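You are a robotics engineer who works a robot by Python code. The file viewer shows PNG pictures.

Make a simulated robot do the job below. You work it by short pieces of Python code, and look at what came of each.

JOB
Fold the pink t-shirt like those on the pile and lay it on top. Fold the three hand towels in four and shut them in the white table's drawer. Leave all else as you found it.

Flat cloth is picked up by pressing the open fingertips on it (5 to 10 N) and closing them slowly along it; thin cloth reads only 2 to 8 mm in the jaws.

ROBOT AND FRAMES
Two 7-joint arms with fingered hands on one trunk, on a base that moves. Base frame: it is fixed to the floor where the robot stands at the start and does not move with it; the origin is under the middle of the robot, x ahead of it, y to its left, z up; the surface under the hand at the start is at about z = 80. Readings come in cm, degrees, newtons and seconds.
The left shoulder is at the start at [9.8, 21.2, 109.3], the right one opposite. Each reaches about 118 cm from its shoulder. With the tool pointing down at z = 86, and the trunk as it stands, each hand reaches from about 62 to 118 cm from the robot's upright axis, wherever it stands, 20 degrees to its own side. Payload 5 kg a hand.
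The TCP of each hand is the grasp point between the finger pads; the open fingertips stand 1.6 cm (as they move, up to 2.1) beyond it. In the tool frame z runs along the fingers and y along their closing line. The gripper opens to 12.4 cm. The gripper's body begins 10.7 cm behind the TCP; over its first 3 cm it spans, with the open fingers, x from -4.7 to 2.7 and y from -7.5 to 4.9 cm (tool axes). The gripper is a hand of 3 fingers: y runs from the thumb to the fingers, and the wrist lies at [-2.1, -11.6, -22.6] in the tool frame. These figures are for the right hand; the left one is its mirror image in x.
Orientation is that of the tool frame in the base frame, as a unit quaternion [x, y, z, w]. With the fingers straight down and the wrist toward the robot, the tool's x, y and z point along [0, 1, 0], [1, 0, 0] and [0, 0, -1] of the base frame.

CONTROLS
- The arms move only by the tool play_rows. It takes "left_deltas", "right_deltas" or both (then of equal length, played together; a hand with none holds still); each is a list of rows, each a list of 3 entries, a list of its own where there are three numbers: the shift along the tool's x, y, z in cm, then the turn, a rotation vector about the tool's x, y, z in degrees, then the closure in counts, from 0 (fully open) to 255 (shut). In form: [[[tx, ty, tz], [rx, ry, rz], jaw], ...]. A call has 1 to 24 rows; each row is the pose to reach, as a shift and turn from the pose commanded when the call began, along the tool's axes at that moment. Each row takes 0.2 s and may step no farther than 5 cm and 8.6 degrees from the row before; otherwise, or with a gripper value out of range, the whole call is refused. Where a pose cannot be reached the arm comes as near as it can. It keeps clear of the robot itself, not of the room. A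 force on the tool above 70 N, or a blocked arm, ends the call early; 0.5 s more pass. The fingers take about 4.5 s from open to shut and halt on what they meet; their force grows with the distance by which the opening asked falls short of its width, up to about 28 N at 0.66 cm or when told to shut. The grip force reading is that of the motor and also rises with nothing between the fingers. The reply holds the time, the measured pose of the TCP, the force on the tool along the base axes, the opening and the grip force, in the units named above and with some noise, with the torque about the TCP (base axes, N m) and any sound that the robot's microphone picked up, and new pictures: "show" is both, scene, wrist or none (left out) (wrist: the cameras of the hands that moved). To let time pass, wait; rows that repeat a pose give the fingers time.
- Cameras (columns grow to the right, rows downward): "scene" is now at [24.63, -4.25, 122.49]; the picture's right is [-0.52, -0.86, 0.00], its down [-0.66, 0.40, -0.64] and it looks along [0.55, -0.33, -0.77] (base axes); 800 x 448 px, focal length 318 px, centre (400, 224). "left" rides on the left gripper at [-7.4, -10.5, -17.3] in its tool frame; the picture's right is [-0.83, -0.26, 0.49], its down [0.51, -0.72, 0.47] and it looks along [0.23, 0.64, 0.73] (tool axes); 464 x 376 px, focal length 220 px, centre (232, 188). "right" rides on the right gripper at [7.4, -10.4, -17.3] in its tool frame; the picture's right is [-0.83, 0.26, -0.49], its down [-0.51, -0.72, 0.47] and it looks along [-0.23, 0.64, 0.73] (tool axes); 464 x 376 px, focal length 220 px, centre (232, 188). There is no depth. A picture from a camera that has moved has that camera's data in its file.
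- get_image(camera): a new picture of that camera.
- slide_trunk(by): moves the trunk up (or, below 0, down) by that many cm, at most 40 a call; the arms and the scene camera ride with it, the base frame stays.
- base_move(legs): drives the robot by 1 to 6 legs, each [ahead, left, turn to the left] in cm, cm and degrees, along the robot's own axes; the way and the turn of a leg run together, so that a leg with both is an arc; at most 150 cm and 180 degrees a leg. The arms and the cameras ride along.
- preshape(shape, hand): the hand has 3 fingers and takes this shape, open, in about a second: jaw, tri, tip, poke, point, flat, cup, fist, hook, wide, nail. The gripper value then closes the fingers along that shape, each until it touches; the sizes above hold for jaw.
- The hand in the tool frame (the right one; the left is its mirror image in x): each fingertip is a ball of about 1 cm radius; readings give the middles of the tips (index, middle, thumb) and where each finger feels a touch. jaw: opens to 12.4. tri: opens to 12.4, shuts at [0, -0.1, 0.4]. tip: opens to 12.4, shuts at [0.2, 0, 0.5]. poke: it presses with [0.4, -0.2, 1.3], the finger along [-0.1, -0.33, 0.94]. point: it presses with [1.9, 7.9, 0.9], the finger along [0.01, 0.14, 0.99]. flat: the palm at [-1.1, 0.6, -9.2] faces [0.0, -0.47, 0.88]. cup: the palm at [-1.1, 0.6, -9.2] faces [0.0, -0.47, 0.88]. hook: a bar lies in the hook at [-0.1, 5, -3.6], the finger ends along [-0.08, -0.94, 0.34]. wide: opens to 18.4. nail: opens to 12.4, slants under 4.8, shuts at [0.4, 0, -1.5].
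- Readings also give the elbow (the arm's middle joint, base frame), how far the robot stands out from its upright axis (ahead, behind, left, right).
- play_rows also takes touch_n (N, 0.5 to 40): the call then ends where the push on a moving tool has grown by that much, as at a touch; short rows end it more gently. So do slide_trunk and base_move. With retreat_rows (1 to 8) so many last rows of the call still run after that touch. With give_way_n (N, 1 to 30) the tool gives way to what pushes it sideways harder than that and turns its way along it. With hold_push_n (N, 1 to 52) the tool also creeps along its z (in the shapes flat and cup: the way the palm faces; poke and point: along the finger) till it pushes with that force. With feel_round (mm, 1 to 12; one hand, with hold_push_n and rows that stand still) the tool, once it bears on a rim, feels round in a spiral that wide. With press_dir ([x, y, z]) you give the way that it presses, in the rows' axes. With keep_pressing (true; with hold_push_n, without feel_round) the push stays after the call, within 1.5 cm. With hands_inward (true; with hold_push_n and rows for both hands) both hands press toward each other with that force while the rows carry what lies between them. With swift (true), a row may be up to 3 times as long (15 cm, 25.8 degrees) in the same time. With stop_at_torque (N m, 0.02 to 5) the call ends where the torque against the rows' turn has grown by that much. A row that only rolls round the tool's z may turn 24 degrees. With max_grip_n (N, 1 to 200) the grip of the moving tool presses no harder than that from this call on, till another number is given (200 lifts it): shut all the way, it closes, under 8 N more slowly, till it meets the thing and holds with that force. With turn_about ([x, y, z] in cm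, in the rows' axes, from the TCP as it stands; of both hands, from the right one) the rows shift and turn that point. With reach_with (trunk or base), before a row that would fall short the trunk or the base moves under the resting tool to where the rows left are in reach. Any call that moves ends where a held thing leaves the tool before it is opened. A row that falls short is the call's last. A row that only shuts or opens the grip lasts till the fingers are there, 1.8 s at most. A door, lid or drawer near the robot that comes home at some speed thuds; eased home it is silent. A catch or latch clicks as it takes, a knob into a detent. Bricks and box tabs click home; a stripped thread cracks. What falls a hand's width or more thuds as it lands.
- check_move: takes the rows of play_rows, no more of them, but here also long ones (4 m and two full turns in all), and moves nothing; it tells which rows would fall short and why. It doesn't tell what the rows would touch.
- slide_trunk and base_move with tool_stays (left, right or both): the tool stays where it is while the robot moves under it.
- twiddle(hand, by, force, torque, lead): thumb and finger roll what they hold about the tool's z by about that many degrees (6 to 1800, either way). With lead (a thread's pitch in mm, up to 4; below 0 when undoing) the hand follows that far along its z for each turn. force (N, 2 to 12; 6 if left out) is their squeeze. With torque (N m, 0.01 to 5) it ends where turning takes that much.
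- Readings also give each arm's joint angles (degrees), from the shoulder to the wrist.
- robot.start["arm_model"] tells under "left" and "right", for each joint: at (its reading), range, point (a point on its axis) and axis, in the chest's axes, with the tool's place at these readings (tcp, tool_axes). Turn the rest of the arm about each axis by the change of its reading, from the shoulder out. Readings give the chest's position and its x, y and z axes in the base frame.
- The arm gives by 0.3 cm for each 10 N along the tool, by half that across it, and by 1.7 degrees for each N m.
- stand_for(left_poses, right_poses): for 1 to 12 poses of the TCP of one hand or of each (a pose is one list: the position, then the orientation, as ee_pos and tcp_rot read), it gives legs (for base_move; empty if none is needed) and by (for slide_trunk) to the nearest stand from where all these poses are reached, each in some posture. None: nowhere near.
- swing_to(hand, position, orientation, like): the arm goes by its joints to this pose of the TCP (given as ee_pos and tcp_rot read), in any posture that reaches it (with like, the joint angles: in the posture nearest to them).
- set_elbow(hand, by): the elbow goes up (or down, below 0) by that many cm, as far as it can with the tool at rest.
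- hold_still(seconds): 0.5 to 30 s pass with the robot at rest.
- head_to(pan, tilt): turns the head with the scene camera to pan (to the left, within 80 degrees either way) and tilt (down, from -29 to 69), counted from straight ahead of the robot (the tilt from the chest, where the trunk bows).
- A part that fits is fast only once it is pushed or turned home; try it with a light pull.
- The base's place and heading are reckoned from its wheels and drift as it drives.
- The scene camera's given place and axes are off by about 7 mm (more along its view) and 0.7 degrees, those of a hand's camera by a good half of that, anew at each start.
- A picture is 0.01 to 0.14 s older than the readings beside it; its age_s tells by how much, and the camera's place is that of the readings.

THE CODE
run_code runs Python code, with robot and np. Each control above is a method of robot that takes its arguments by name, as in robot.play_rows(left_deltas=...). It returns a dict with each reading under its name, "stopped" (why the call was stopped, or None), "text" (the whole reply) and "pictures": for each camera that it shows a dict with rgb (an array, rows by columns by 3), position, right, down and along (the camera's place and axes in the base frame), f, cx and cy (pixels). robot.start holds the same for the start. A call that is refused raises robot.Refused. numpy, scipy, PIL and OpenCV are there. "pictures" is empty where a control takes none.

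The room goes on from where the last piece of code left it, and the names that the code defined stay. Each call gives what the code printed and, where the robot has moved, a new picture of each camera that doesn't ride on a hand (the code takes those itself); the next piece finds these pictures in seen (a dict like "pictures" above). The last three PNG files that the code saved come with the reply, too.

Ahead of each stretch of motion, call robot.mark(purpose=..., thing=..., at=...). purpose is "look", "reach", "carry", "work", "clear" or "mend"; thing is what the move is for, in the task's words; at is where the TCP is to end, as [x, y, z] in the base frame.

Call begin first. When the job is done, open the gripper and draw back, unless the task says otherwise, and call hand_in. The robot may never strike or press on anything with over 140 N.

Request:
begin()

```text
The code runs in /workdir/runs/start0.
t: 0.0
left_ee_pos: [73.54, 2.12, 85.29]
left_tcp_rot: [0.705, 0.709, -0.001, -0.002]
left_contact_force: [0.0, 0.0, 0.0]
left_torque: [0.0, 0.0, 0.0]
left_width: 12.36
left_finger_force: 0.0
left_shape: jaw
left_fingertips: [[-0.94, 7.13, 0.43], [1.64, 7.11, 0.5], [-0.04, -7.22, 0.17]]
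left_joint angles: [81.1, 16.4, -37.1, 115.9, 19.3, -111.8, 43.9]
left_elbow: [44.79, 32.59, 78.59]
right_ee_pos: [64.13, -57.27, 92.56]
right_tcp_rot: [0.706, 0.708, 0.002, 0.002]
right_contact_force: [0.0, 0.0, 0.0]
right_torque: [0.0, 0.0, 0.0]
right_width: 12.36
right_finger_force: 0.1
right_shape: jaw
right_fingertips: [[0.86, 7.15, 0.45], [-1.6, 7.22, 0.49], [0.0, -7.24, 0.26]]
right_joint angles: [47.9, 110.1, -20.7, 111.8, 92.8, -40.1, 21.2]
right_elbow: [9.88, -66.5, 124.92]
trunk travel left (down, up): [-28.2, 28.2]
robot x, y, heading: [0.1, 0.14, 0.2]
stands out: [83.0, 30.0, 41.0, 75.0]
chest position: [8.13, 0.0, 110.45]
chest axes: [[0.8107, 0.0, -0.5855], [0.0, 1.0, 0.0], [0.5855, 0.0, 0.8107]]
head pan, tilt: [-31.2, 50.1]
at 0 s; pictures: scene
```

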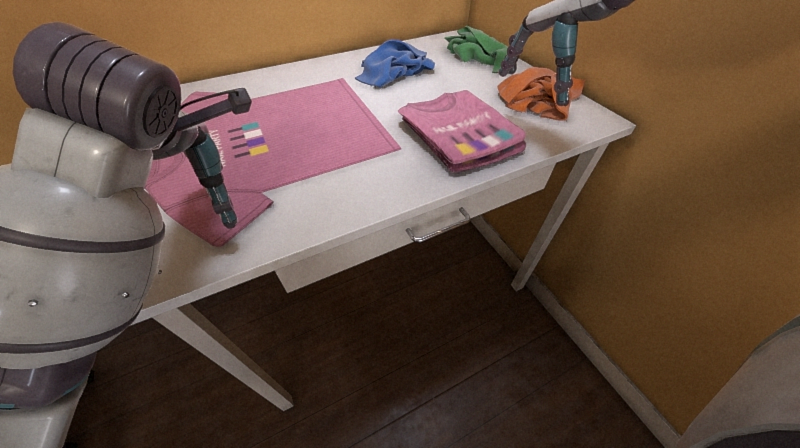

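```python
import numpy as np, json
from PIL import Image
print(robot.start.keys())
for k,v in robot.start.items():
    if k not in ('pictures','text'): print(k, v)
for c in ['scene','left','right']:
    r = robot.get_image(camera=c)
    p = r['pictures'][c]
    print(c, {k:v for k,v in p.items() if k!='rgb'})
    im = Image.fromarray(p['rgb'])
    im.resize((im.width*2, im.height*2), Image.LANCZOS).save(f'{c}0.png')
print([m for m in dir(robot) if not m.startswith('_')])
```

```text
dict_keys(['stopped', 'text', 't', 'left_ee_pos', 'left_tcp_rot', 'left_contact_force', 'left_torque', 'left_width', 'left_finger_force', 'left_shape', 'left_fingertips', 'left_joint angles', 'left_elbow', 'right_ee_pos', 'right_tcp_rot', 'right_contact_force', 'right_torque', 'right_width', 'right_finger_force', 'right_shape', 'right_fingertips', 'right_joint angles', 'right_elbow', 'trunk travel left (down, up)', 'robot x, y, heading', 'stands out', 'chest position', 'chest axes', 'head pan, tilt', 'pictures', 'arm_model'])
stopped None
t 0.0
left_ee_pos [73.54, 2.12, 85.29]
left_tcp_rot [0.705, 0.709, -0.001, -0.002]
left_contact_force [0.0, 0.0, 0.0]
left_torque [0.0, 0.0, 0.0]
left_width 12.36
left_finger_force 0.0
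left_shape jaw
left_fingertips [[-0.94, 7.13, 0.43], [1.64, 7.11, 0.5], [-0.04, -7.22, 0.17]]
left_joint angles [81.1, 16.4, -37.1, 115.9, 19.3, -111.8, 43.9]
left_elbow [44.79, 32.59, 78.59]
right_ee_pos [64.13, -57.27, 92.56]
right_tcp_rot [0.706, 0.708, 0.002, 0.002]
right_contact_force [0.0, 0.0, 0.0]
right_torque [0.0, 0.0, 0.0]
right_width 12.36
right_finger_force 0.1
right_shape jaw
right_fingertips [[0.86, 7.15, 0.45], [-1.6, 7.22, 0.49], [0.0, -7.24, 0.26]]
right_joint angles [47.9, 110.1, -20.7, 111.8, 92.8, -40.1, 21.2]
right_elbow [9.88, -66.5, 124.92]
trunk travel left (down, up) [-28.2, 28.2]
robot x, y, heading [0.1, 0.14, 0.2]
stands out [83.0, 30.0, 41.0, 75.0]
chest position [8.13, 0.0, 110.45]
chest axes [[0.8107, 0.0, -0.5855], [0.0, 1.0, 0.0], [0.5855, 0.0, 0.8107]]
head pan, tilt [-31.2, 50.1]
arm_model {'left': {'at': [81.08, 16.37, -37.1, 115.92, 19.32, -111.82, 43.94], 'range': [[-66.0, 170.0], [-23.0, 147.0], [-147.0, 147.0], [2.0, 144.0], [-164.0, 164.0], [-115.0, 115.0], [-172.0, 172.0]], 'point': [[2.0, 12.79, 0.0], [2.0, 21.17, 0.0], [15.6, 25.22, -2.14], [48.39, 32.58, -4.38], [49.76, 23.48, 6.93], [45.2, 4.15, 29.45], [50.45, 4.18, 27.81]], 'axis': [[0.0, -1.0, 0.0], [0.1551, 0.0, 0.9879], [-0.9479, -0.2819, 0.1488], [0.1286, -0.7653, -0.6307], [0.1521, 0.6437, -0.75], [-0.2028, -0.7224, -0.6611], [-0.9546, -0.0047, 0.298]], 'slides': [False, False, False, False, False, False, False], 'tcp': [67.76, 2.12, 17.89], 'tool_axes': [[-0.0055, 1.0, -0.0018], [0.8124, 0.0055, 0.583], [0.583, 0.0018, -0.8124]]}, 'right': {'at': [47.9, 110.14, -20.71, 111.77, 92.78, -40.13, 21.17], 'range': [[-66.0, 170.0], [-23.0, 147.0], [-147.0, 147.0], [2.0, 144.0], [-164.0, 164.0], [-115.0, 115.0], [-172.0, 172.0]], 'point': [[2.0, -12.8, 0.0], [2.0, -21.17, 0.0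], [-1.67, -34.65, 3.31], [-7.09, -66.52, 12.74], [6.02, -66.49, 19.11], [33.23, -59.43, 29.69], [38.49, -59.43, 28.09]], 'axis': [[0.0, -1.0, 0.0], [-0.6704, 0.0, -0.742], [-0.2555, -0.9388, 0.2309], [-0.4145, 0.3221, 0.8511], [0.9059, 0.2352, 0.3522], [0.1067, -0.9316, 0.3476], [0.9568, 0.0011, -0.2908]], 'slides': [False, False, False, False, False, False, False], 'tcp': [55.87, -57.28, 18.28], 'tool_axes': [[-0.0018, 1.0, -0.0023], [0.8081, 0.0028, 0.5891], [0.5891, -0.0008, -0.8081]]}}
scene {'position': array([ 24.63,  -4.25, 122.49]), 'right': array([-0.5174, -0.8557,  0.    ]), 'down': array([-0.6567,  0.3971, -0.6412]), 'along': array([ 0.5487, -0.3318, -0.7674]), 'f': 317.7, 'cx': 400.0, 'cy': 224.0, 'age_s': 0.026}
left {'position': array([ 63.15,  -5.34, 102.64]), 'right': array([-0.258 , -0.8307, -0.4934]), 'down': array([-0.7268,  0.5033, -0.4673]), 'along': array([ 0.6365,  0.2381, -0.7337]), 'f': 219.7, 'cx': 232.0, 'cy': 188.0, 'age_s': 0.026}
right {'position': array([ 53.64, -49.97, 109.9 ]), 'right': array([ 0.2633, -0.829 ,  0.4934]), 'down': array([-0.7178, -0.5101, -0.4738]), 'along': array([ 0.6444, -0.2294, -0.7294]), 'f': 219.7, 'cx': 232.0, 'cy': 188.0, 'age_s': 0.045}
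['Refused', 'start']
at 0 s; pictures: scene0.png, left0.png, right0.png
```

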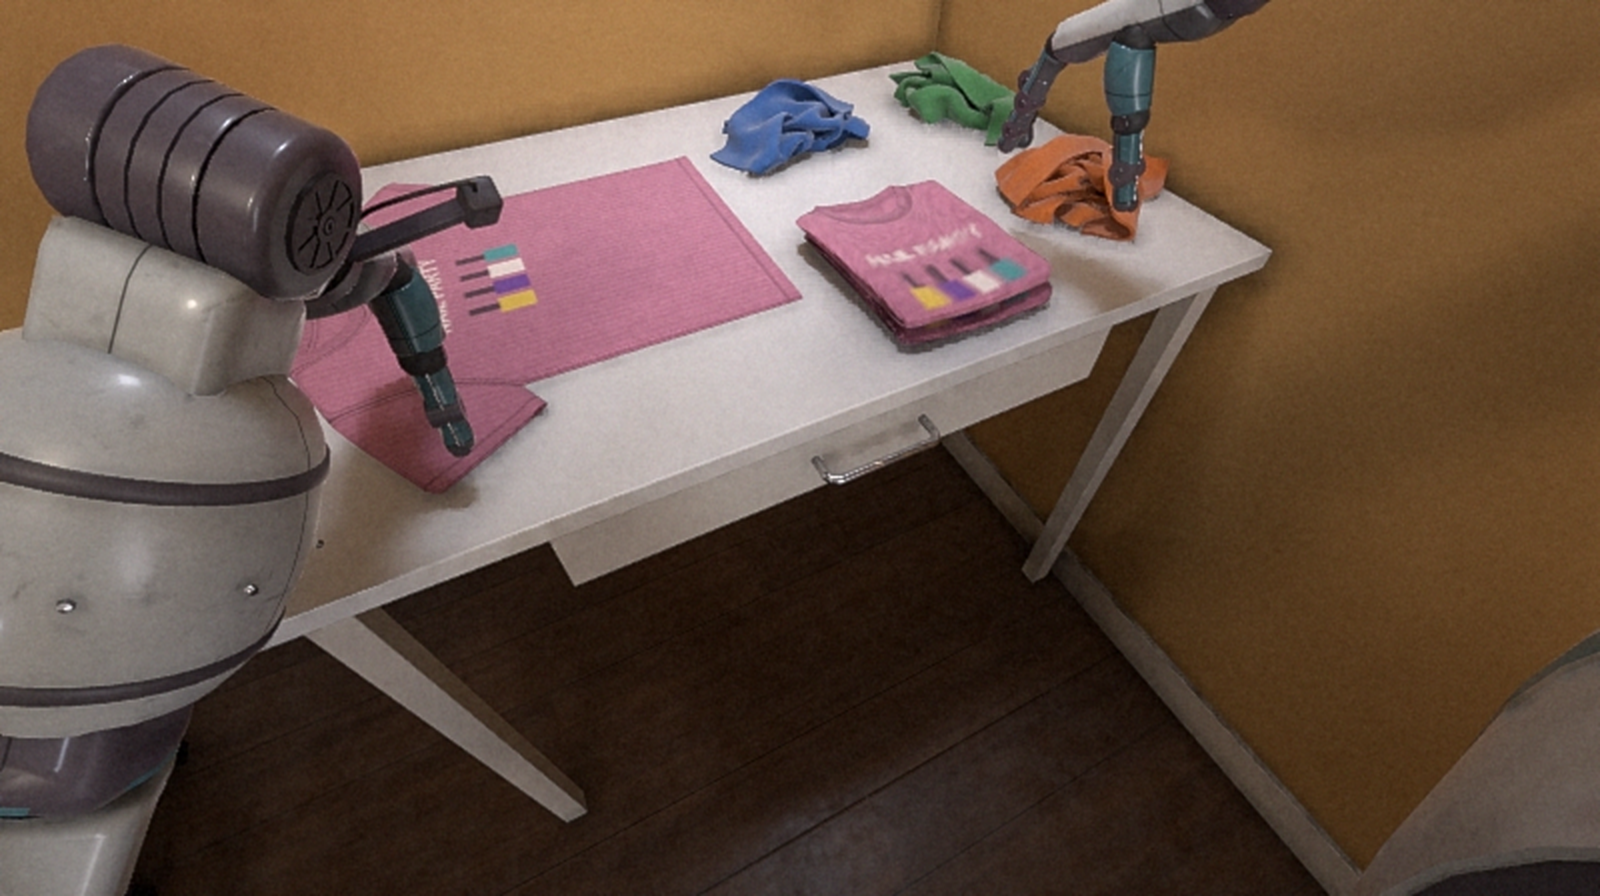

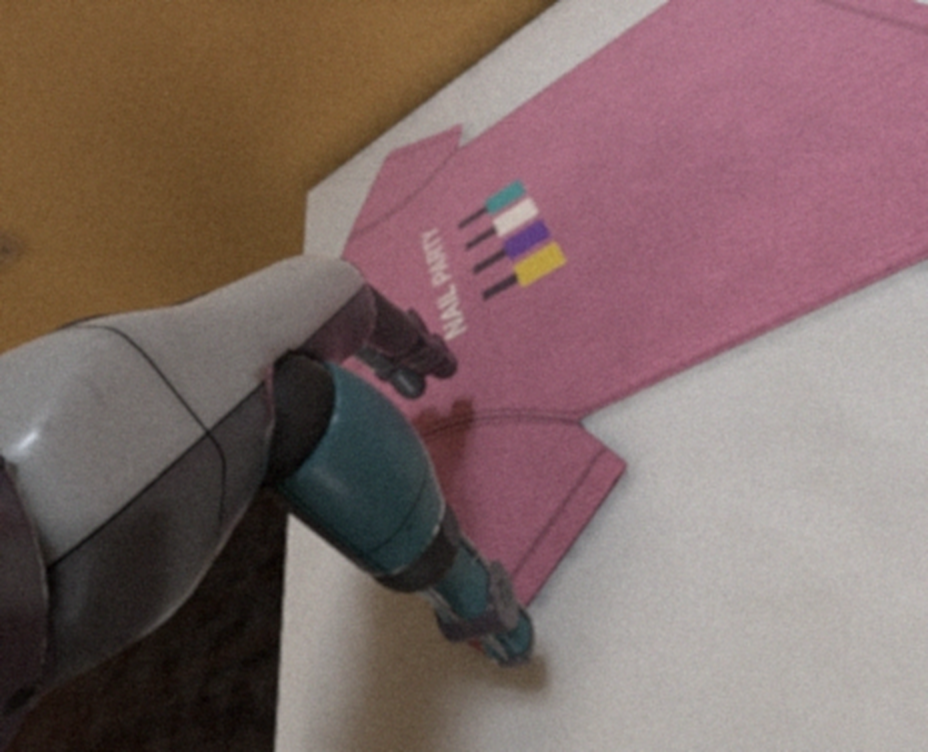

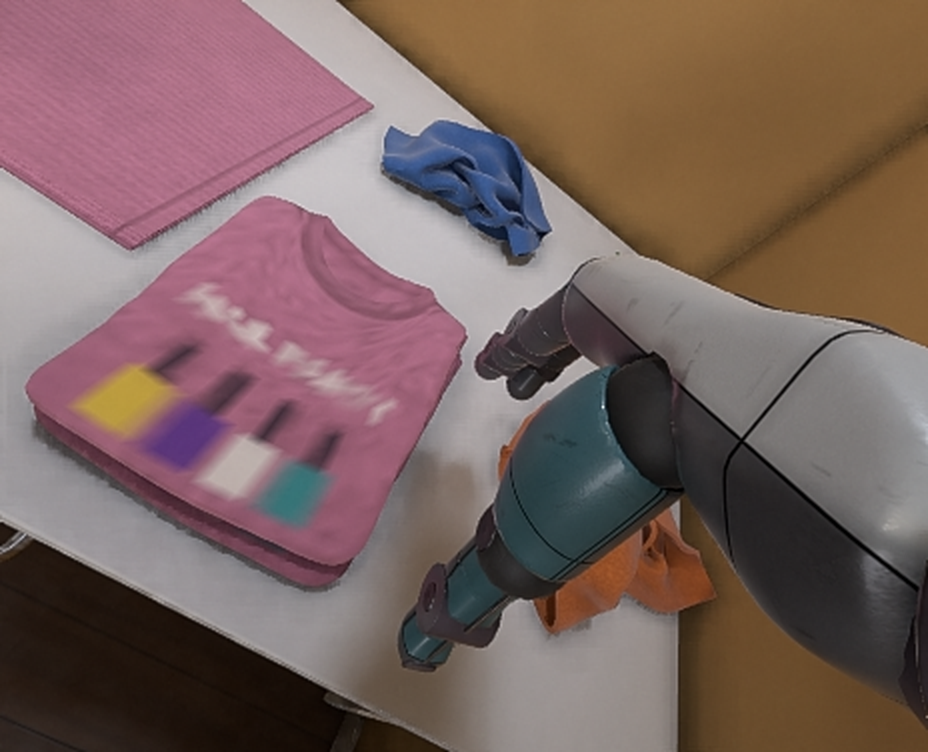

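```python
import cv2
from scipy.spatial.transform import Rotation as R
from PIL import ImageDraw
def ray(p,u,v):
    d = np.array(p['along']) + (u-p['cx'])/p['f']*np.array(p['right']) + (v-p['cy'])/p['f']*np.array(p['down'])
    return np.array(p['position'],float), d
def px2w(p,u,v,z=80):
    o,d = ray(p,u,v); t=(z-o[2])/d[2]; return o+t*d
def w2px(p,P):
    P=np.asarray(P,float)-np.array(p['position'])
    zz=P@np.array(p['along'])
    return np.stack([p['cx']+p['f']*(P@np.array(p['right']))/zz, p['cy']+p['f']*(P@np.array(p['down']))/zz],-1), zz
def tri(obs):
    A=np.zeros((3,3));b=np.zeros(3)
    for p,u,v in obs:
        o,d=ray(p,u,v); d=d/np.linalg.norm(d); M=np.eye(3)-np.outer(d,d); A+=M; b+=M@o
    X=np.linalg.solve(A,b)
    res=[]
    for p,u,v in obs:
        o,d=ray(p,u,v); d=d/np.linalg.norm(d); res.append(np.linalg.norm(np.cross(X-o,d)))
    return X,res
def ortho(p,z=80,xr=(40,125),yr=(-100,35),s=10,name=None,grid=True,marks=None):
    xs=np.arange(xr[1],xr[0],-1/s); ys=np.arange(yr[1],yr[0],-1/s)
    X,Y=np.meshgrid(xs,ys,indexing='ij')
    P=np.stack([X,Y,np.full_like(X,z)],-1)
    uv,zz=w2px(p,P)
    uv[zz<=0]=-1
    img=cv2.remap(p['rgb'],uv[...,0].astype(np.float32),uv[...,1].astype(np.float32),cv2.INTER_CUBIC)
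    im=Image.fromarray(img); d=ImageDraw.Draw(im,'RGBA')
    if grid:
        for x in range(int(np.ceil(xr[0]/5)*5),int(xr[1])+1,5):
            r=(xr[1]-x)*s
            d.line([(0,r),(im.width,r)],fill=(0,255,255,110 if x%10==0 else 45)); d.text((2,r+1),str(x),fill=(255,255,0,255))
        for y in range(int(np.ceil(yr[0]/5)*5),int(yr[1])+1,5):
            c=(yr[1]-y)*s
            d.line([(c,0),(c,im.height)],fill=(0,255,255,110 if y%10==0 else 45)); d.text((c+2,2),str(y),fill=(255,255,0,255))
    if marks:
        for m in marks:
            r=(xr[1]-m[0])*s; c=(yr[1]-m[1])*s
            d.ellipse([c-4,r-4,c+4,r+4],outline=(255,0,0,255),width=2)
    if name: im.save(name)
    return im
def pic(c): return robot.get_image(camera=c)['pictures'][c]
def crop(p,box,k=4,name='crop.png'):
    im=Image.fromarray(p['rgb']).crop(box); im=im.resize((im.width*k,im.height*k),Image.LANCZOS); im.save(name); return im
S0=pic('scene');L0=pic('left');R0=pic('right')
ortho(S0,name='o_s.png'); ortho(L0,name='o_l.png'); ortho(R0,name='o_r.png')
print(tri([(S0,801/2,298/2),(R0,131/2,249/2)]))
print(tri([(S0,686/2,156/2),(R0,374/2,105/2)]))
print(tri([(S0,547/2,403/2),(L0,627/2,466/2)]))
```

```text
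(array([ 73.17740866, -33.49357114,  80.37556529]), [np.float64(0.3401370385888676), np.float64(0.34013703858884925)])
(array([108.73721863, -36.33884056,  80.76671797]), [np.float64(0.38124068212230816), np.float64(0.38124068212228207)])
(array([71.88812279, -4.99143364, 79.95931083]), [np.float64(0.39269556471098394), np.float64(0.39269556471098704)])
at 0 s; pictures: o_s.png, o_l.png, o_r.png
```

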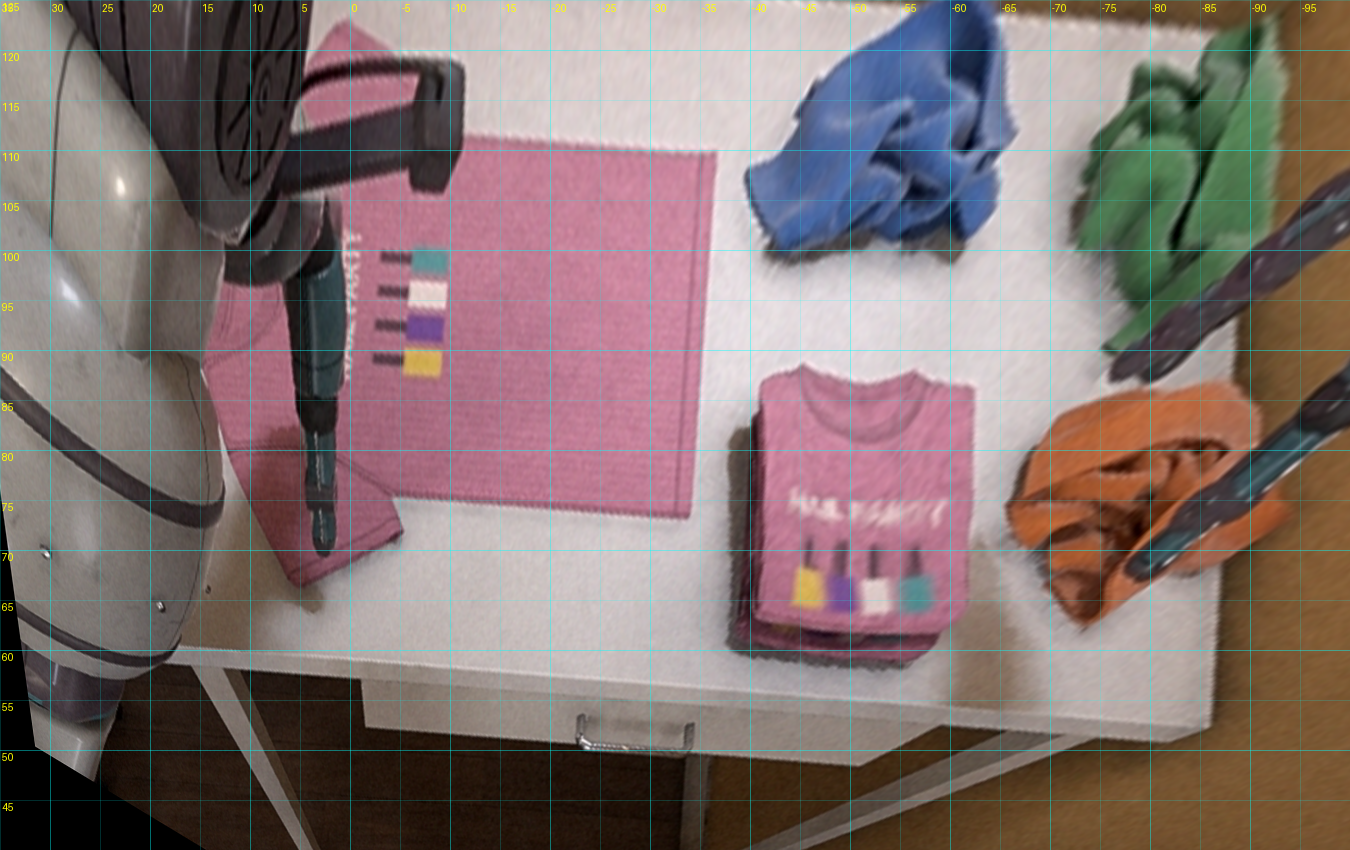

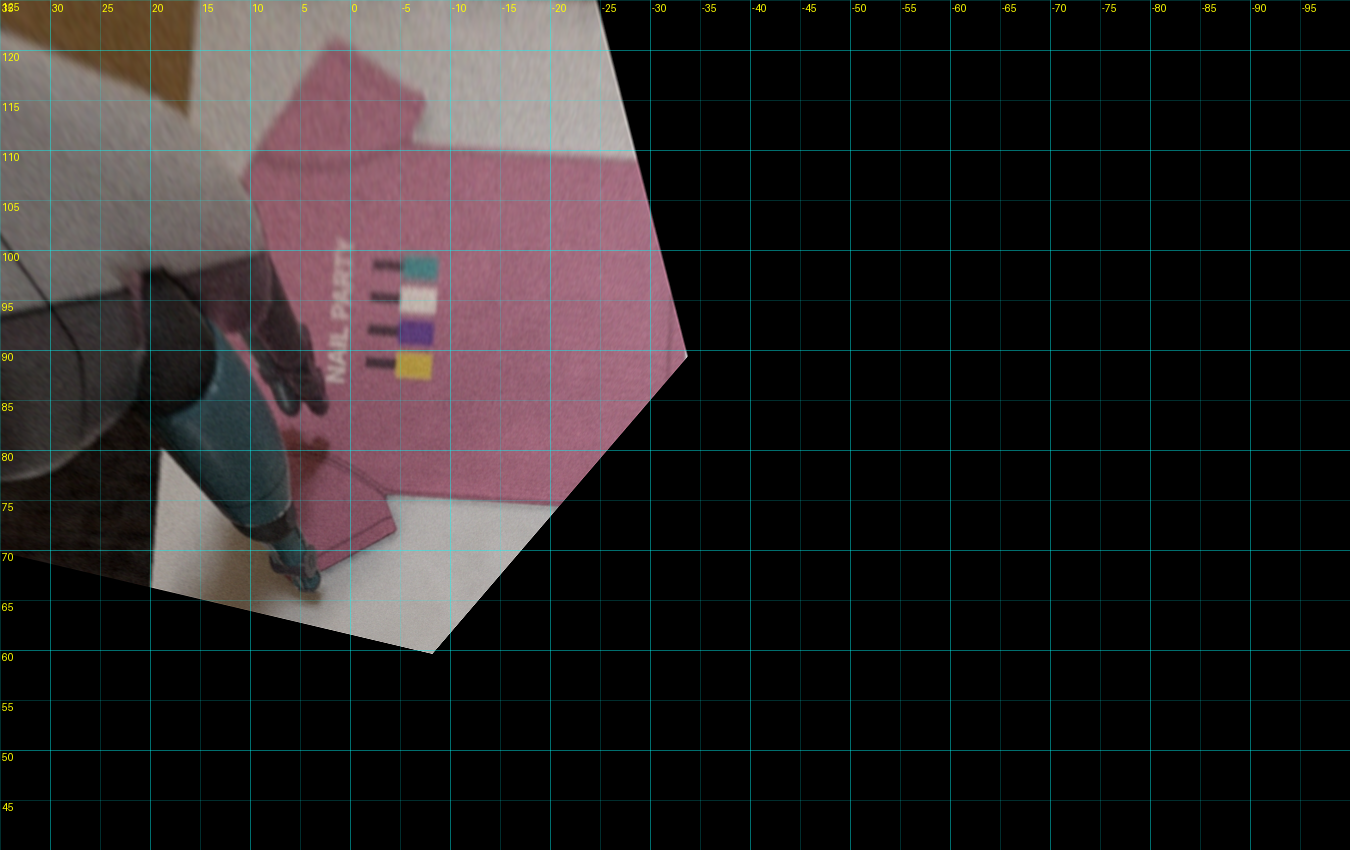

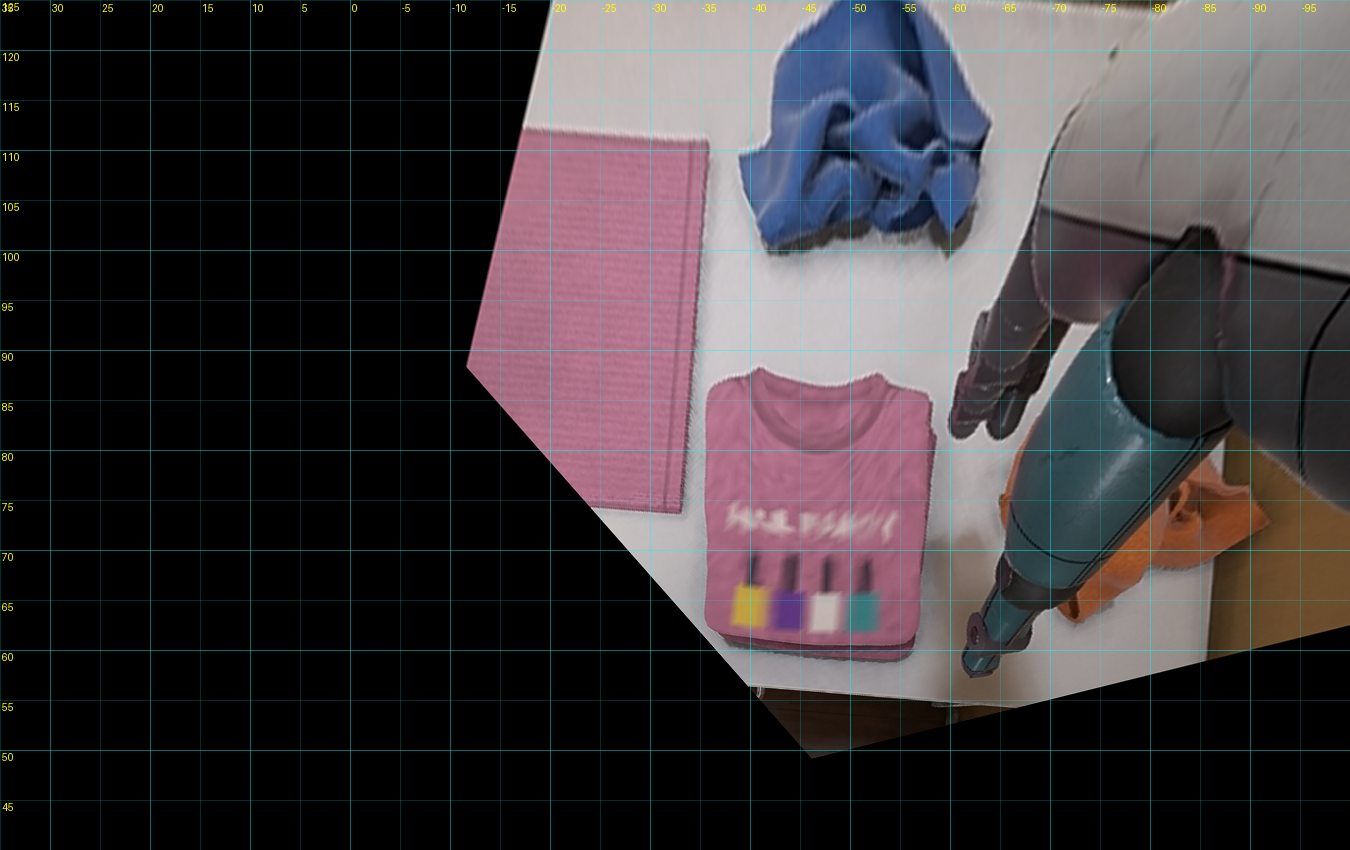

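```python
def avgpic(c,n=6):
    ps=[pic(c) for _ in range(n)]
    p=dict(ps[0]); p['rgb']=np.mean([q['rgb'].astype(float) for q in ps],0).round().astype(np.uint8); return p
S0=avgpic('scene');L0=avgpic('left');R0=avgpic('right')
crop(S0,(380,75,560,190),7,'c1.png'); crop(R0,(0,85,250,310),5,'c2.png'); crop(S0,(330,10,660,140),4,'c3.png')
```

```text
at 0 s; pictures: c1.png, c2.png, c3.png
```

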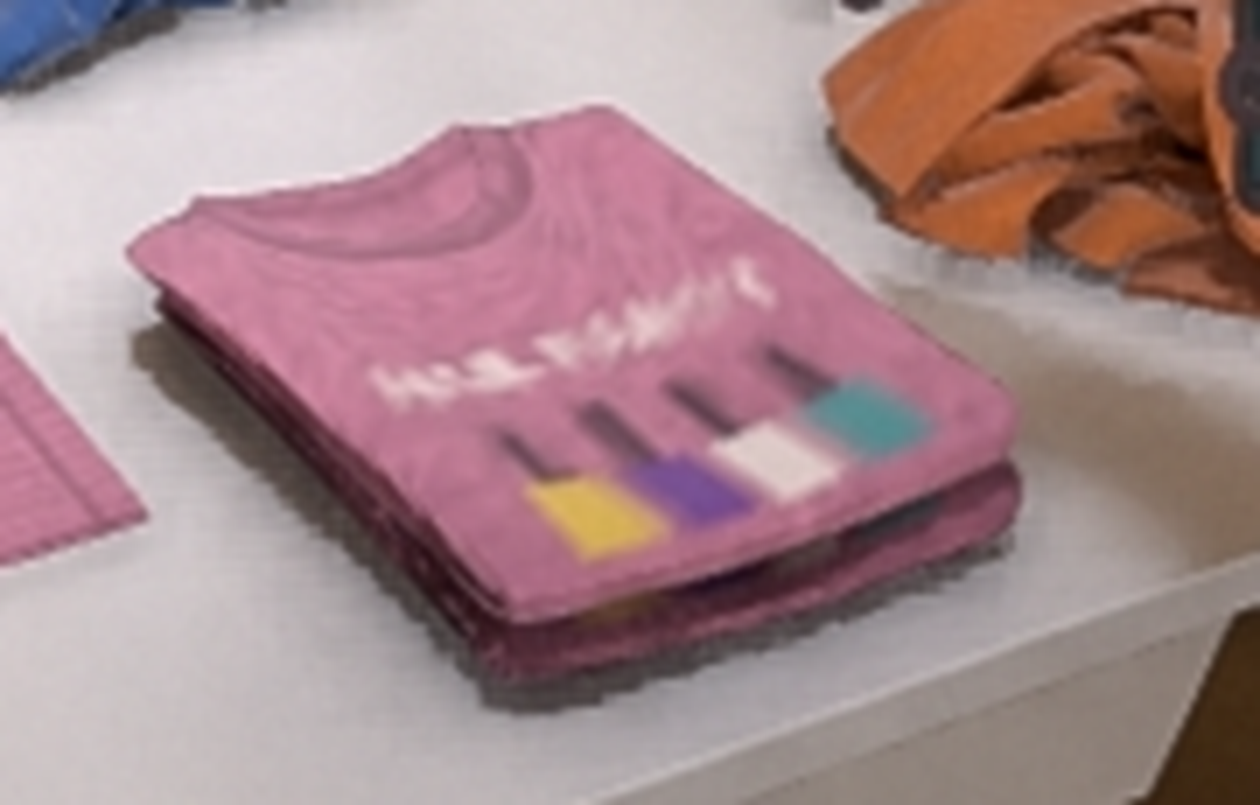

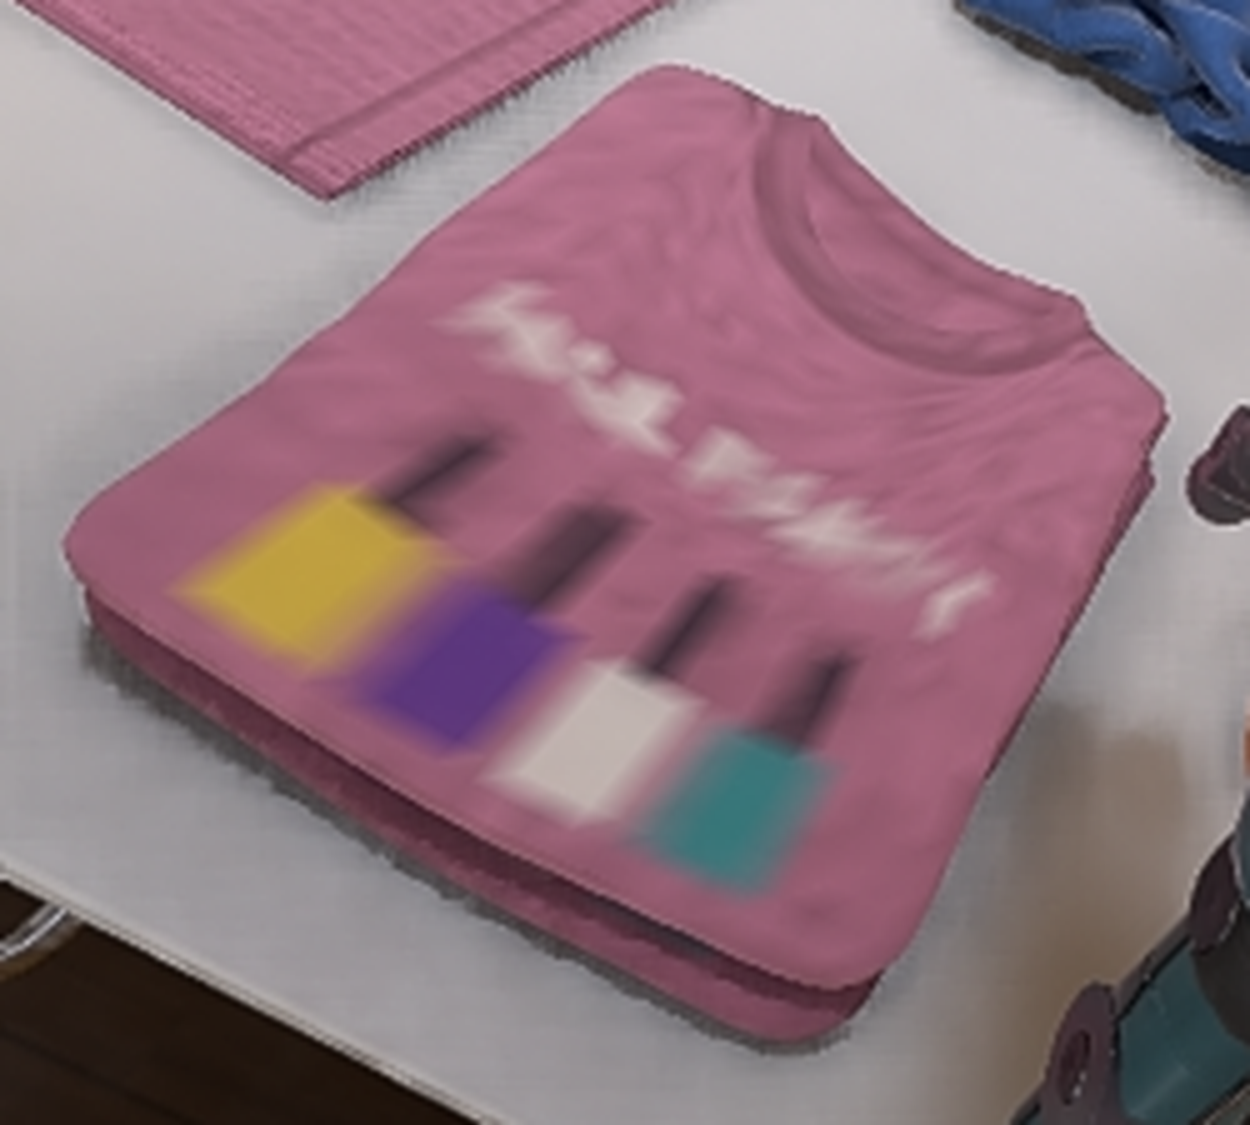

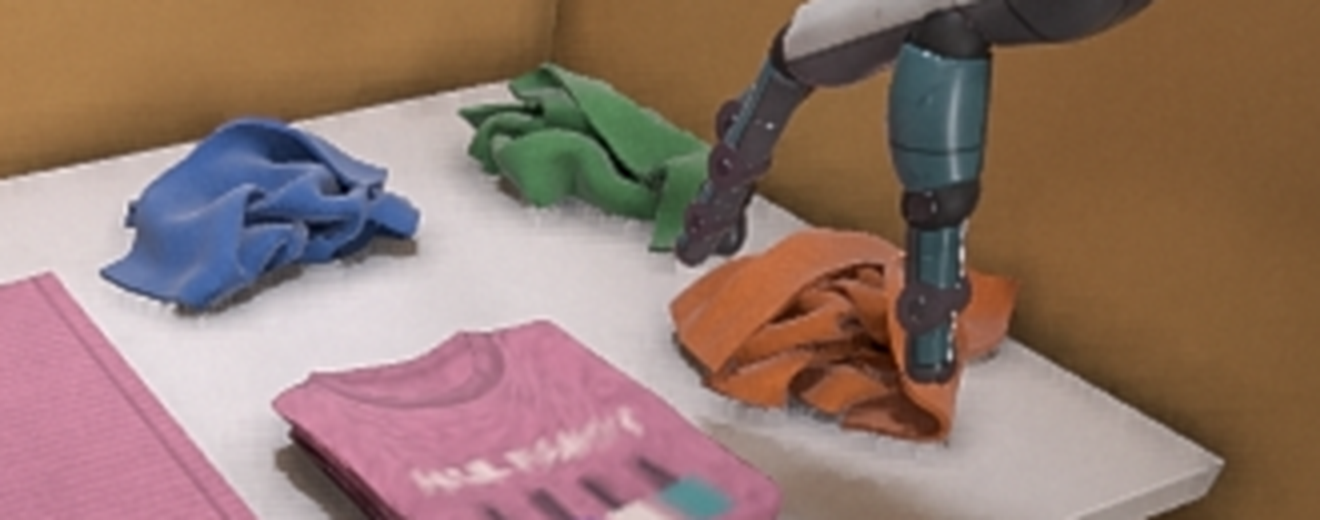

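```python
f1=lambda u,v:(S0,380+u/7-.5,75+v/7-.5); f2=lambda u,v:(R0,u/5-.5,85+v/5-.5)
for n,a,b in [('colL',(197,200),(822,118)),('colR',(457,125),(1078,298)),('yel',(590,515),(315,580)),('teal',(868,418),(735,810)),('shL',(126,250),(665,66)),('shR',(605,105),(1168,410)),('botL',(515,615),(66,545))]:
    X,r=tri([f1(*a),f2(*b)]); print(n,X.round(1),np.round(r,2))
ortho(R0,z=83.8,xr=(52,92),yr=(-66,-30),s=25,name='c1.png'); ortho(S0,z=83.8,xr=(52,92),yr=(-66,-30),s=25,name='c2.png')
crop(S0,(250,130,660,320),3,'c3.png')
for u,v in [(636,125),(470,30),(140,315),(300,252),(500,176),(300,65)]:
    print((u,v),px2w(S0,u,v).round(1))
```

```text
colL [ 84.  -42.1  83.3] [0.31 0.31]
colR [ 83.4 -52.5  83.4] [0.3 0.3]
yel [ 62.4 -41.5  84.3] [0.26 0.26]
teal [ 61.8 -51.2  84.4] [0.38 0.38]
shL [ 81.5 -37.9  83.9] [0.19 0.19]
shR [ 80.7 -57.   84. ] [0.13 0.13]
botL [ 61.  -37.7  83.5] [0.47 0.47]
(636, 125) [ 52.3 -85.9  80. ]
(470, 30) [119.1 -90.5  80. ]
(140, 315) [59.7 17.3 80. ]
(300, 252) [58.3 -5.7 80. ]
(500, 176) [ 55.4 -46.1  80. ]
(300, 65) [123.6 -29.1  80. ]
at 0 s; pictures: c1.png, c2.png, c3.png
```

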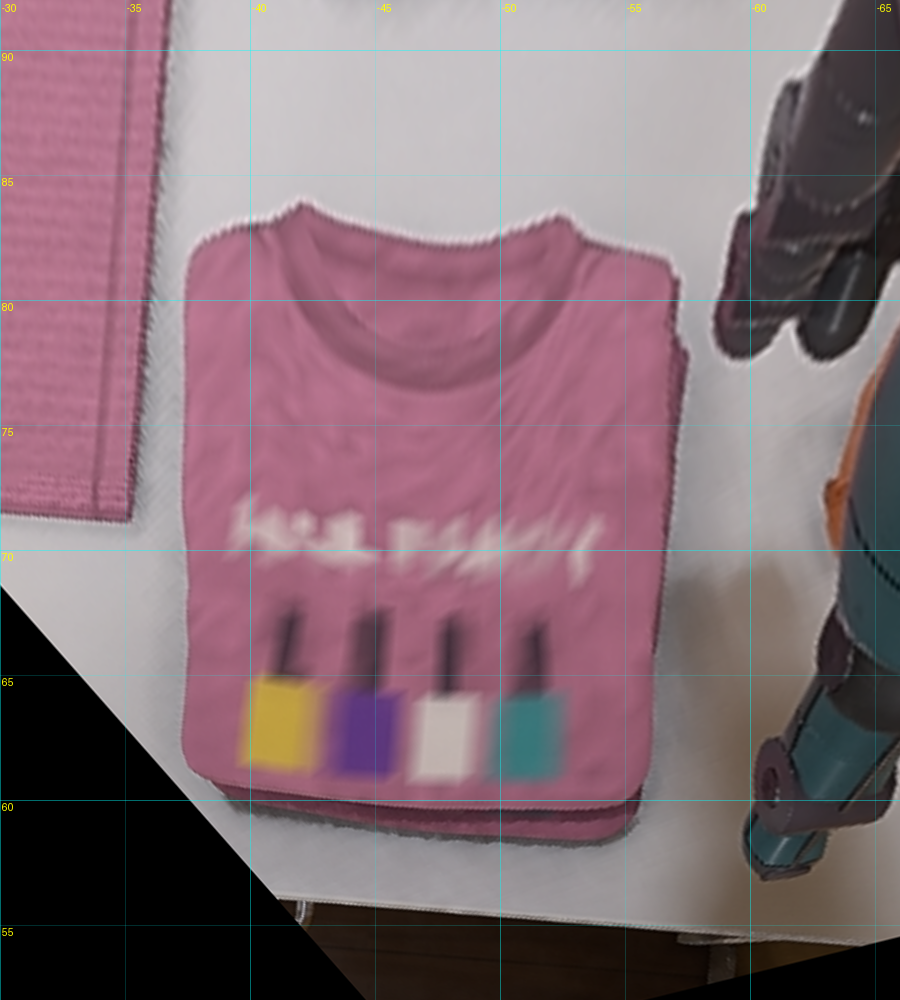

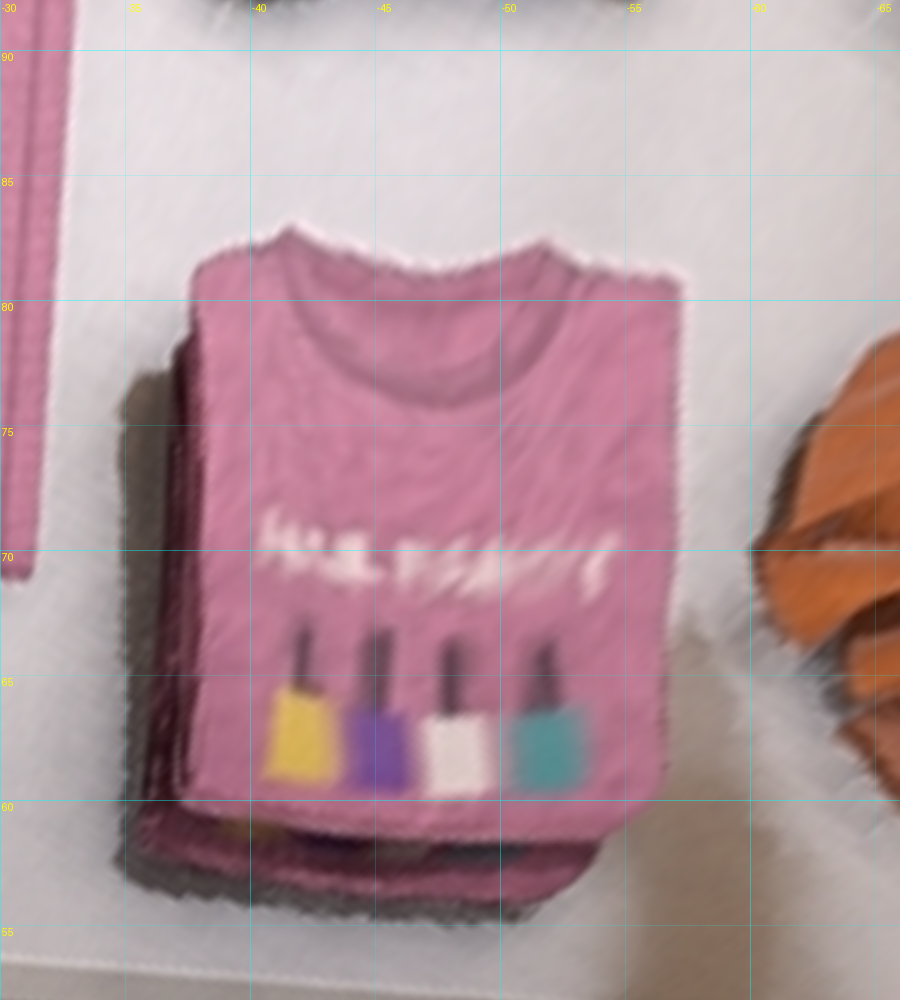

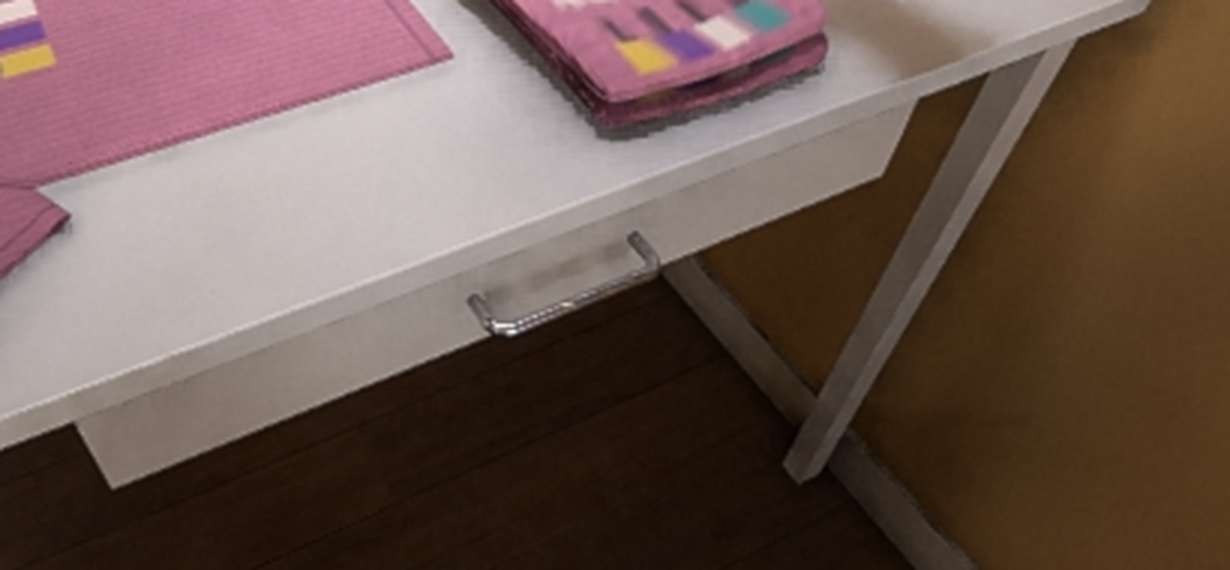

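```python
import os
print(os.getcwd())
AM=robot.start['arm_model']
def rotm(a,deg):
    a=np.array(a,float); a/=np.linalg.norm(a); return R.from_rotvec(a*np.radians(deg)).as_matrix()
def fk(hand,q,st):
    m=AM[hand]; Rr=np.eye(3); t=np.zeros(3); pts=[];axs=[]
    for i in range(7):
        p=Rr@np.array(m['point'][i])+t; a=Rr@np.array(m['axis'][i]); pts.append(p);axs.append(a)
        Q=rotm(a,q[i]-m['at'][i]); Rr=Q@Rr; t=Q@(t-p)+p
    tcp=Rr@np.array(m['tcp'])+t; T=Rr@np.array(m['tool_axes']).T
    C=np.array(st['chest axes']).T; c=np.array(st['chest position'])
    return C@tcp+c, C@T, np.array([C@p+c for p in pts]), np.array([C@a for a in axs])
st=robot.start
for h in ['left','right']:
    P,T,pts,ax=fk(h,st[h+'_joint angles'],st); print(P.round(1),T.round(2),pts.round(1),sep='\n')
ortho(L0,z=80.3,xr=(60,130),yr=(-36,24),s=15,name='c1.png')
ortho(S0,z=80.3,xr=(60,130),yr=(-40,24),s=15,name='c2.png')
r=robot.check_move(left_deltas=[[[5,30,0],[0,0,0],0]],right_deltas=[[[25,36,5],[0,0,0],0]])
print(r)
```

```text
/workdir/runs/start0
[73.6  2.2 85.3]
[[-0.01  1.   -0.  ]
 [ 1.    0.01  0.  ]
 [ 0.   -0.   -1.  ]]
[[  9.8  12.8 109.3]
 [  9.8  21.2 109.3]
 [ 19.5  25.2  99.6]
 [ 44.8  32.6  78.6]
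 [ 52.5  23.5  86.9]
 [ 62.    4.2 107.9]
 [ 65.3   4.2 103.5]]
[ 64.1 -57.2  92.5]
[[-0.  1.  0.]
 [ 1.  0.  0.]
 [ 0.  0. -1.]]
[[  9.8 -12.8 109.3]
 [  9.8 -21.2 109.3]
 [  8.7 -34.7 114.1]
 [  9.8 -66.5 124.9]
 [ 24.2 -66.5 122.4]
 [ 52.5 -59.4 115. ]
 [ 55.8 -59.4 110.7]]
{'stopped': None, 'text': 'every row is in reach\nleft fingertips at the last pose, as now bent (base frame): [[110.6, 6.4, 84.8], [110.6, 8.9, 84.7], [96.3, 7.2, 85.0]]\nright fingertips at the last pose, as now bent (base frame): [[107.2, -31.3, 87.3], [107.3, -33.8, 87.2], [92.9, -32.2, 87.5]]', 'every row is in reach': '', 'left fingertips at the last pose, as now bent (base frame)': [[110.6, 6.4, 84.8], [110.6, 8.9, 84.7], [96.3, 7.2, 85.0]], 'right fingertips at the last pose, as now bent (base frame)': [[107.2, -31.3, 87.3], [107.3, -33.8, 87.2], [92.9, -32.2, 87.5]], 'pictures': {}}
at 0 s; pictures: scene, c1.png, c2.png
```

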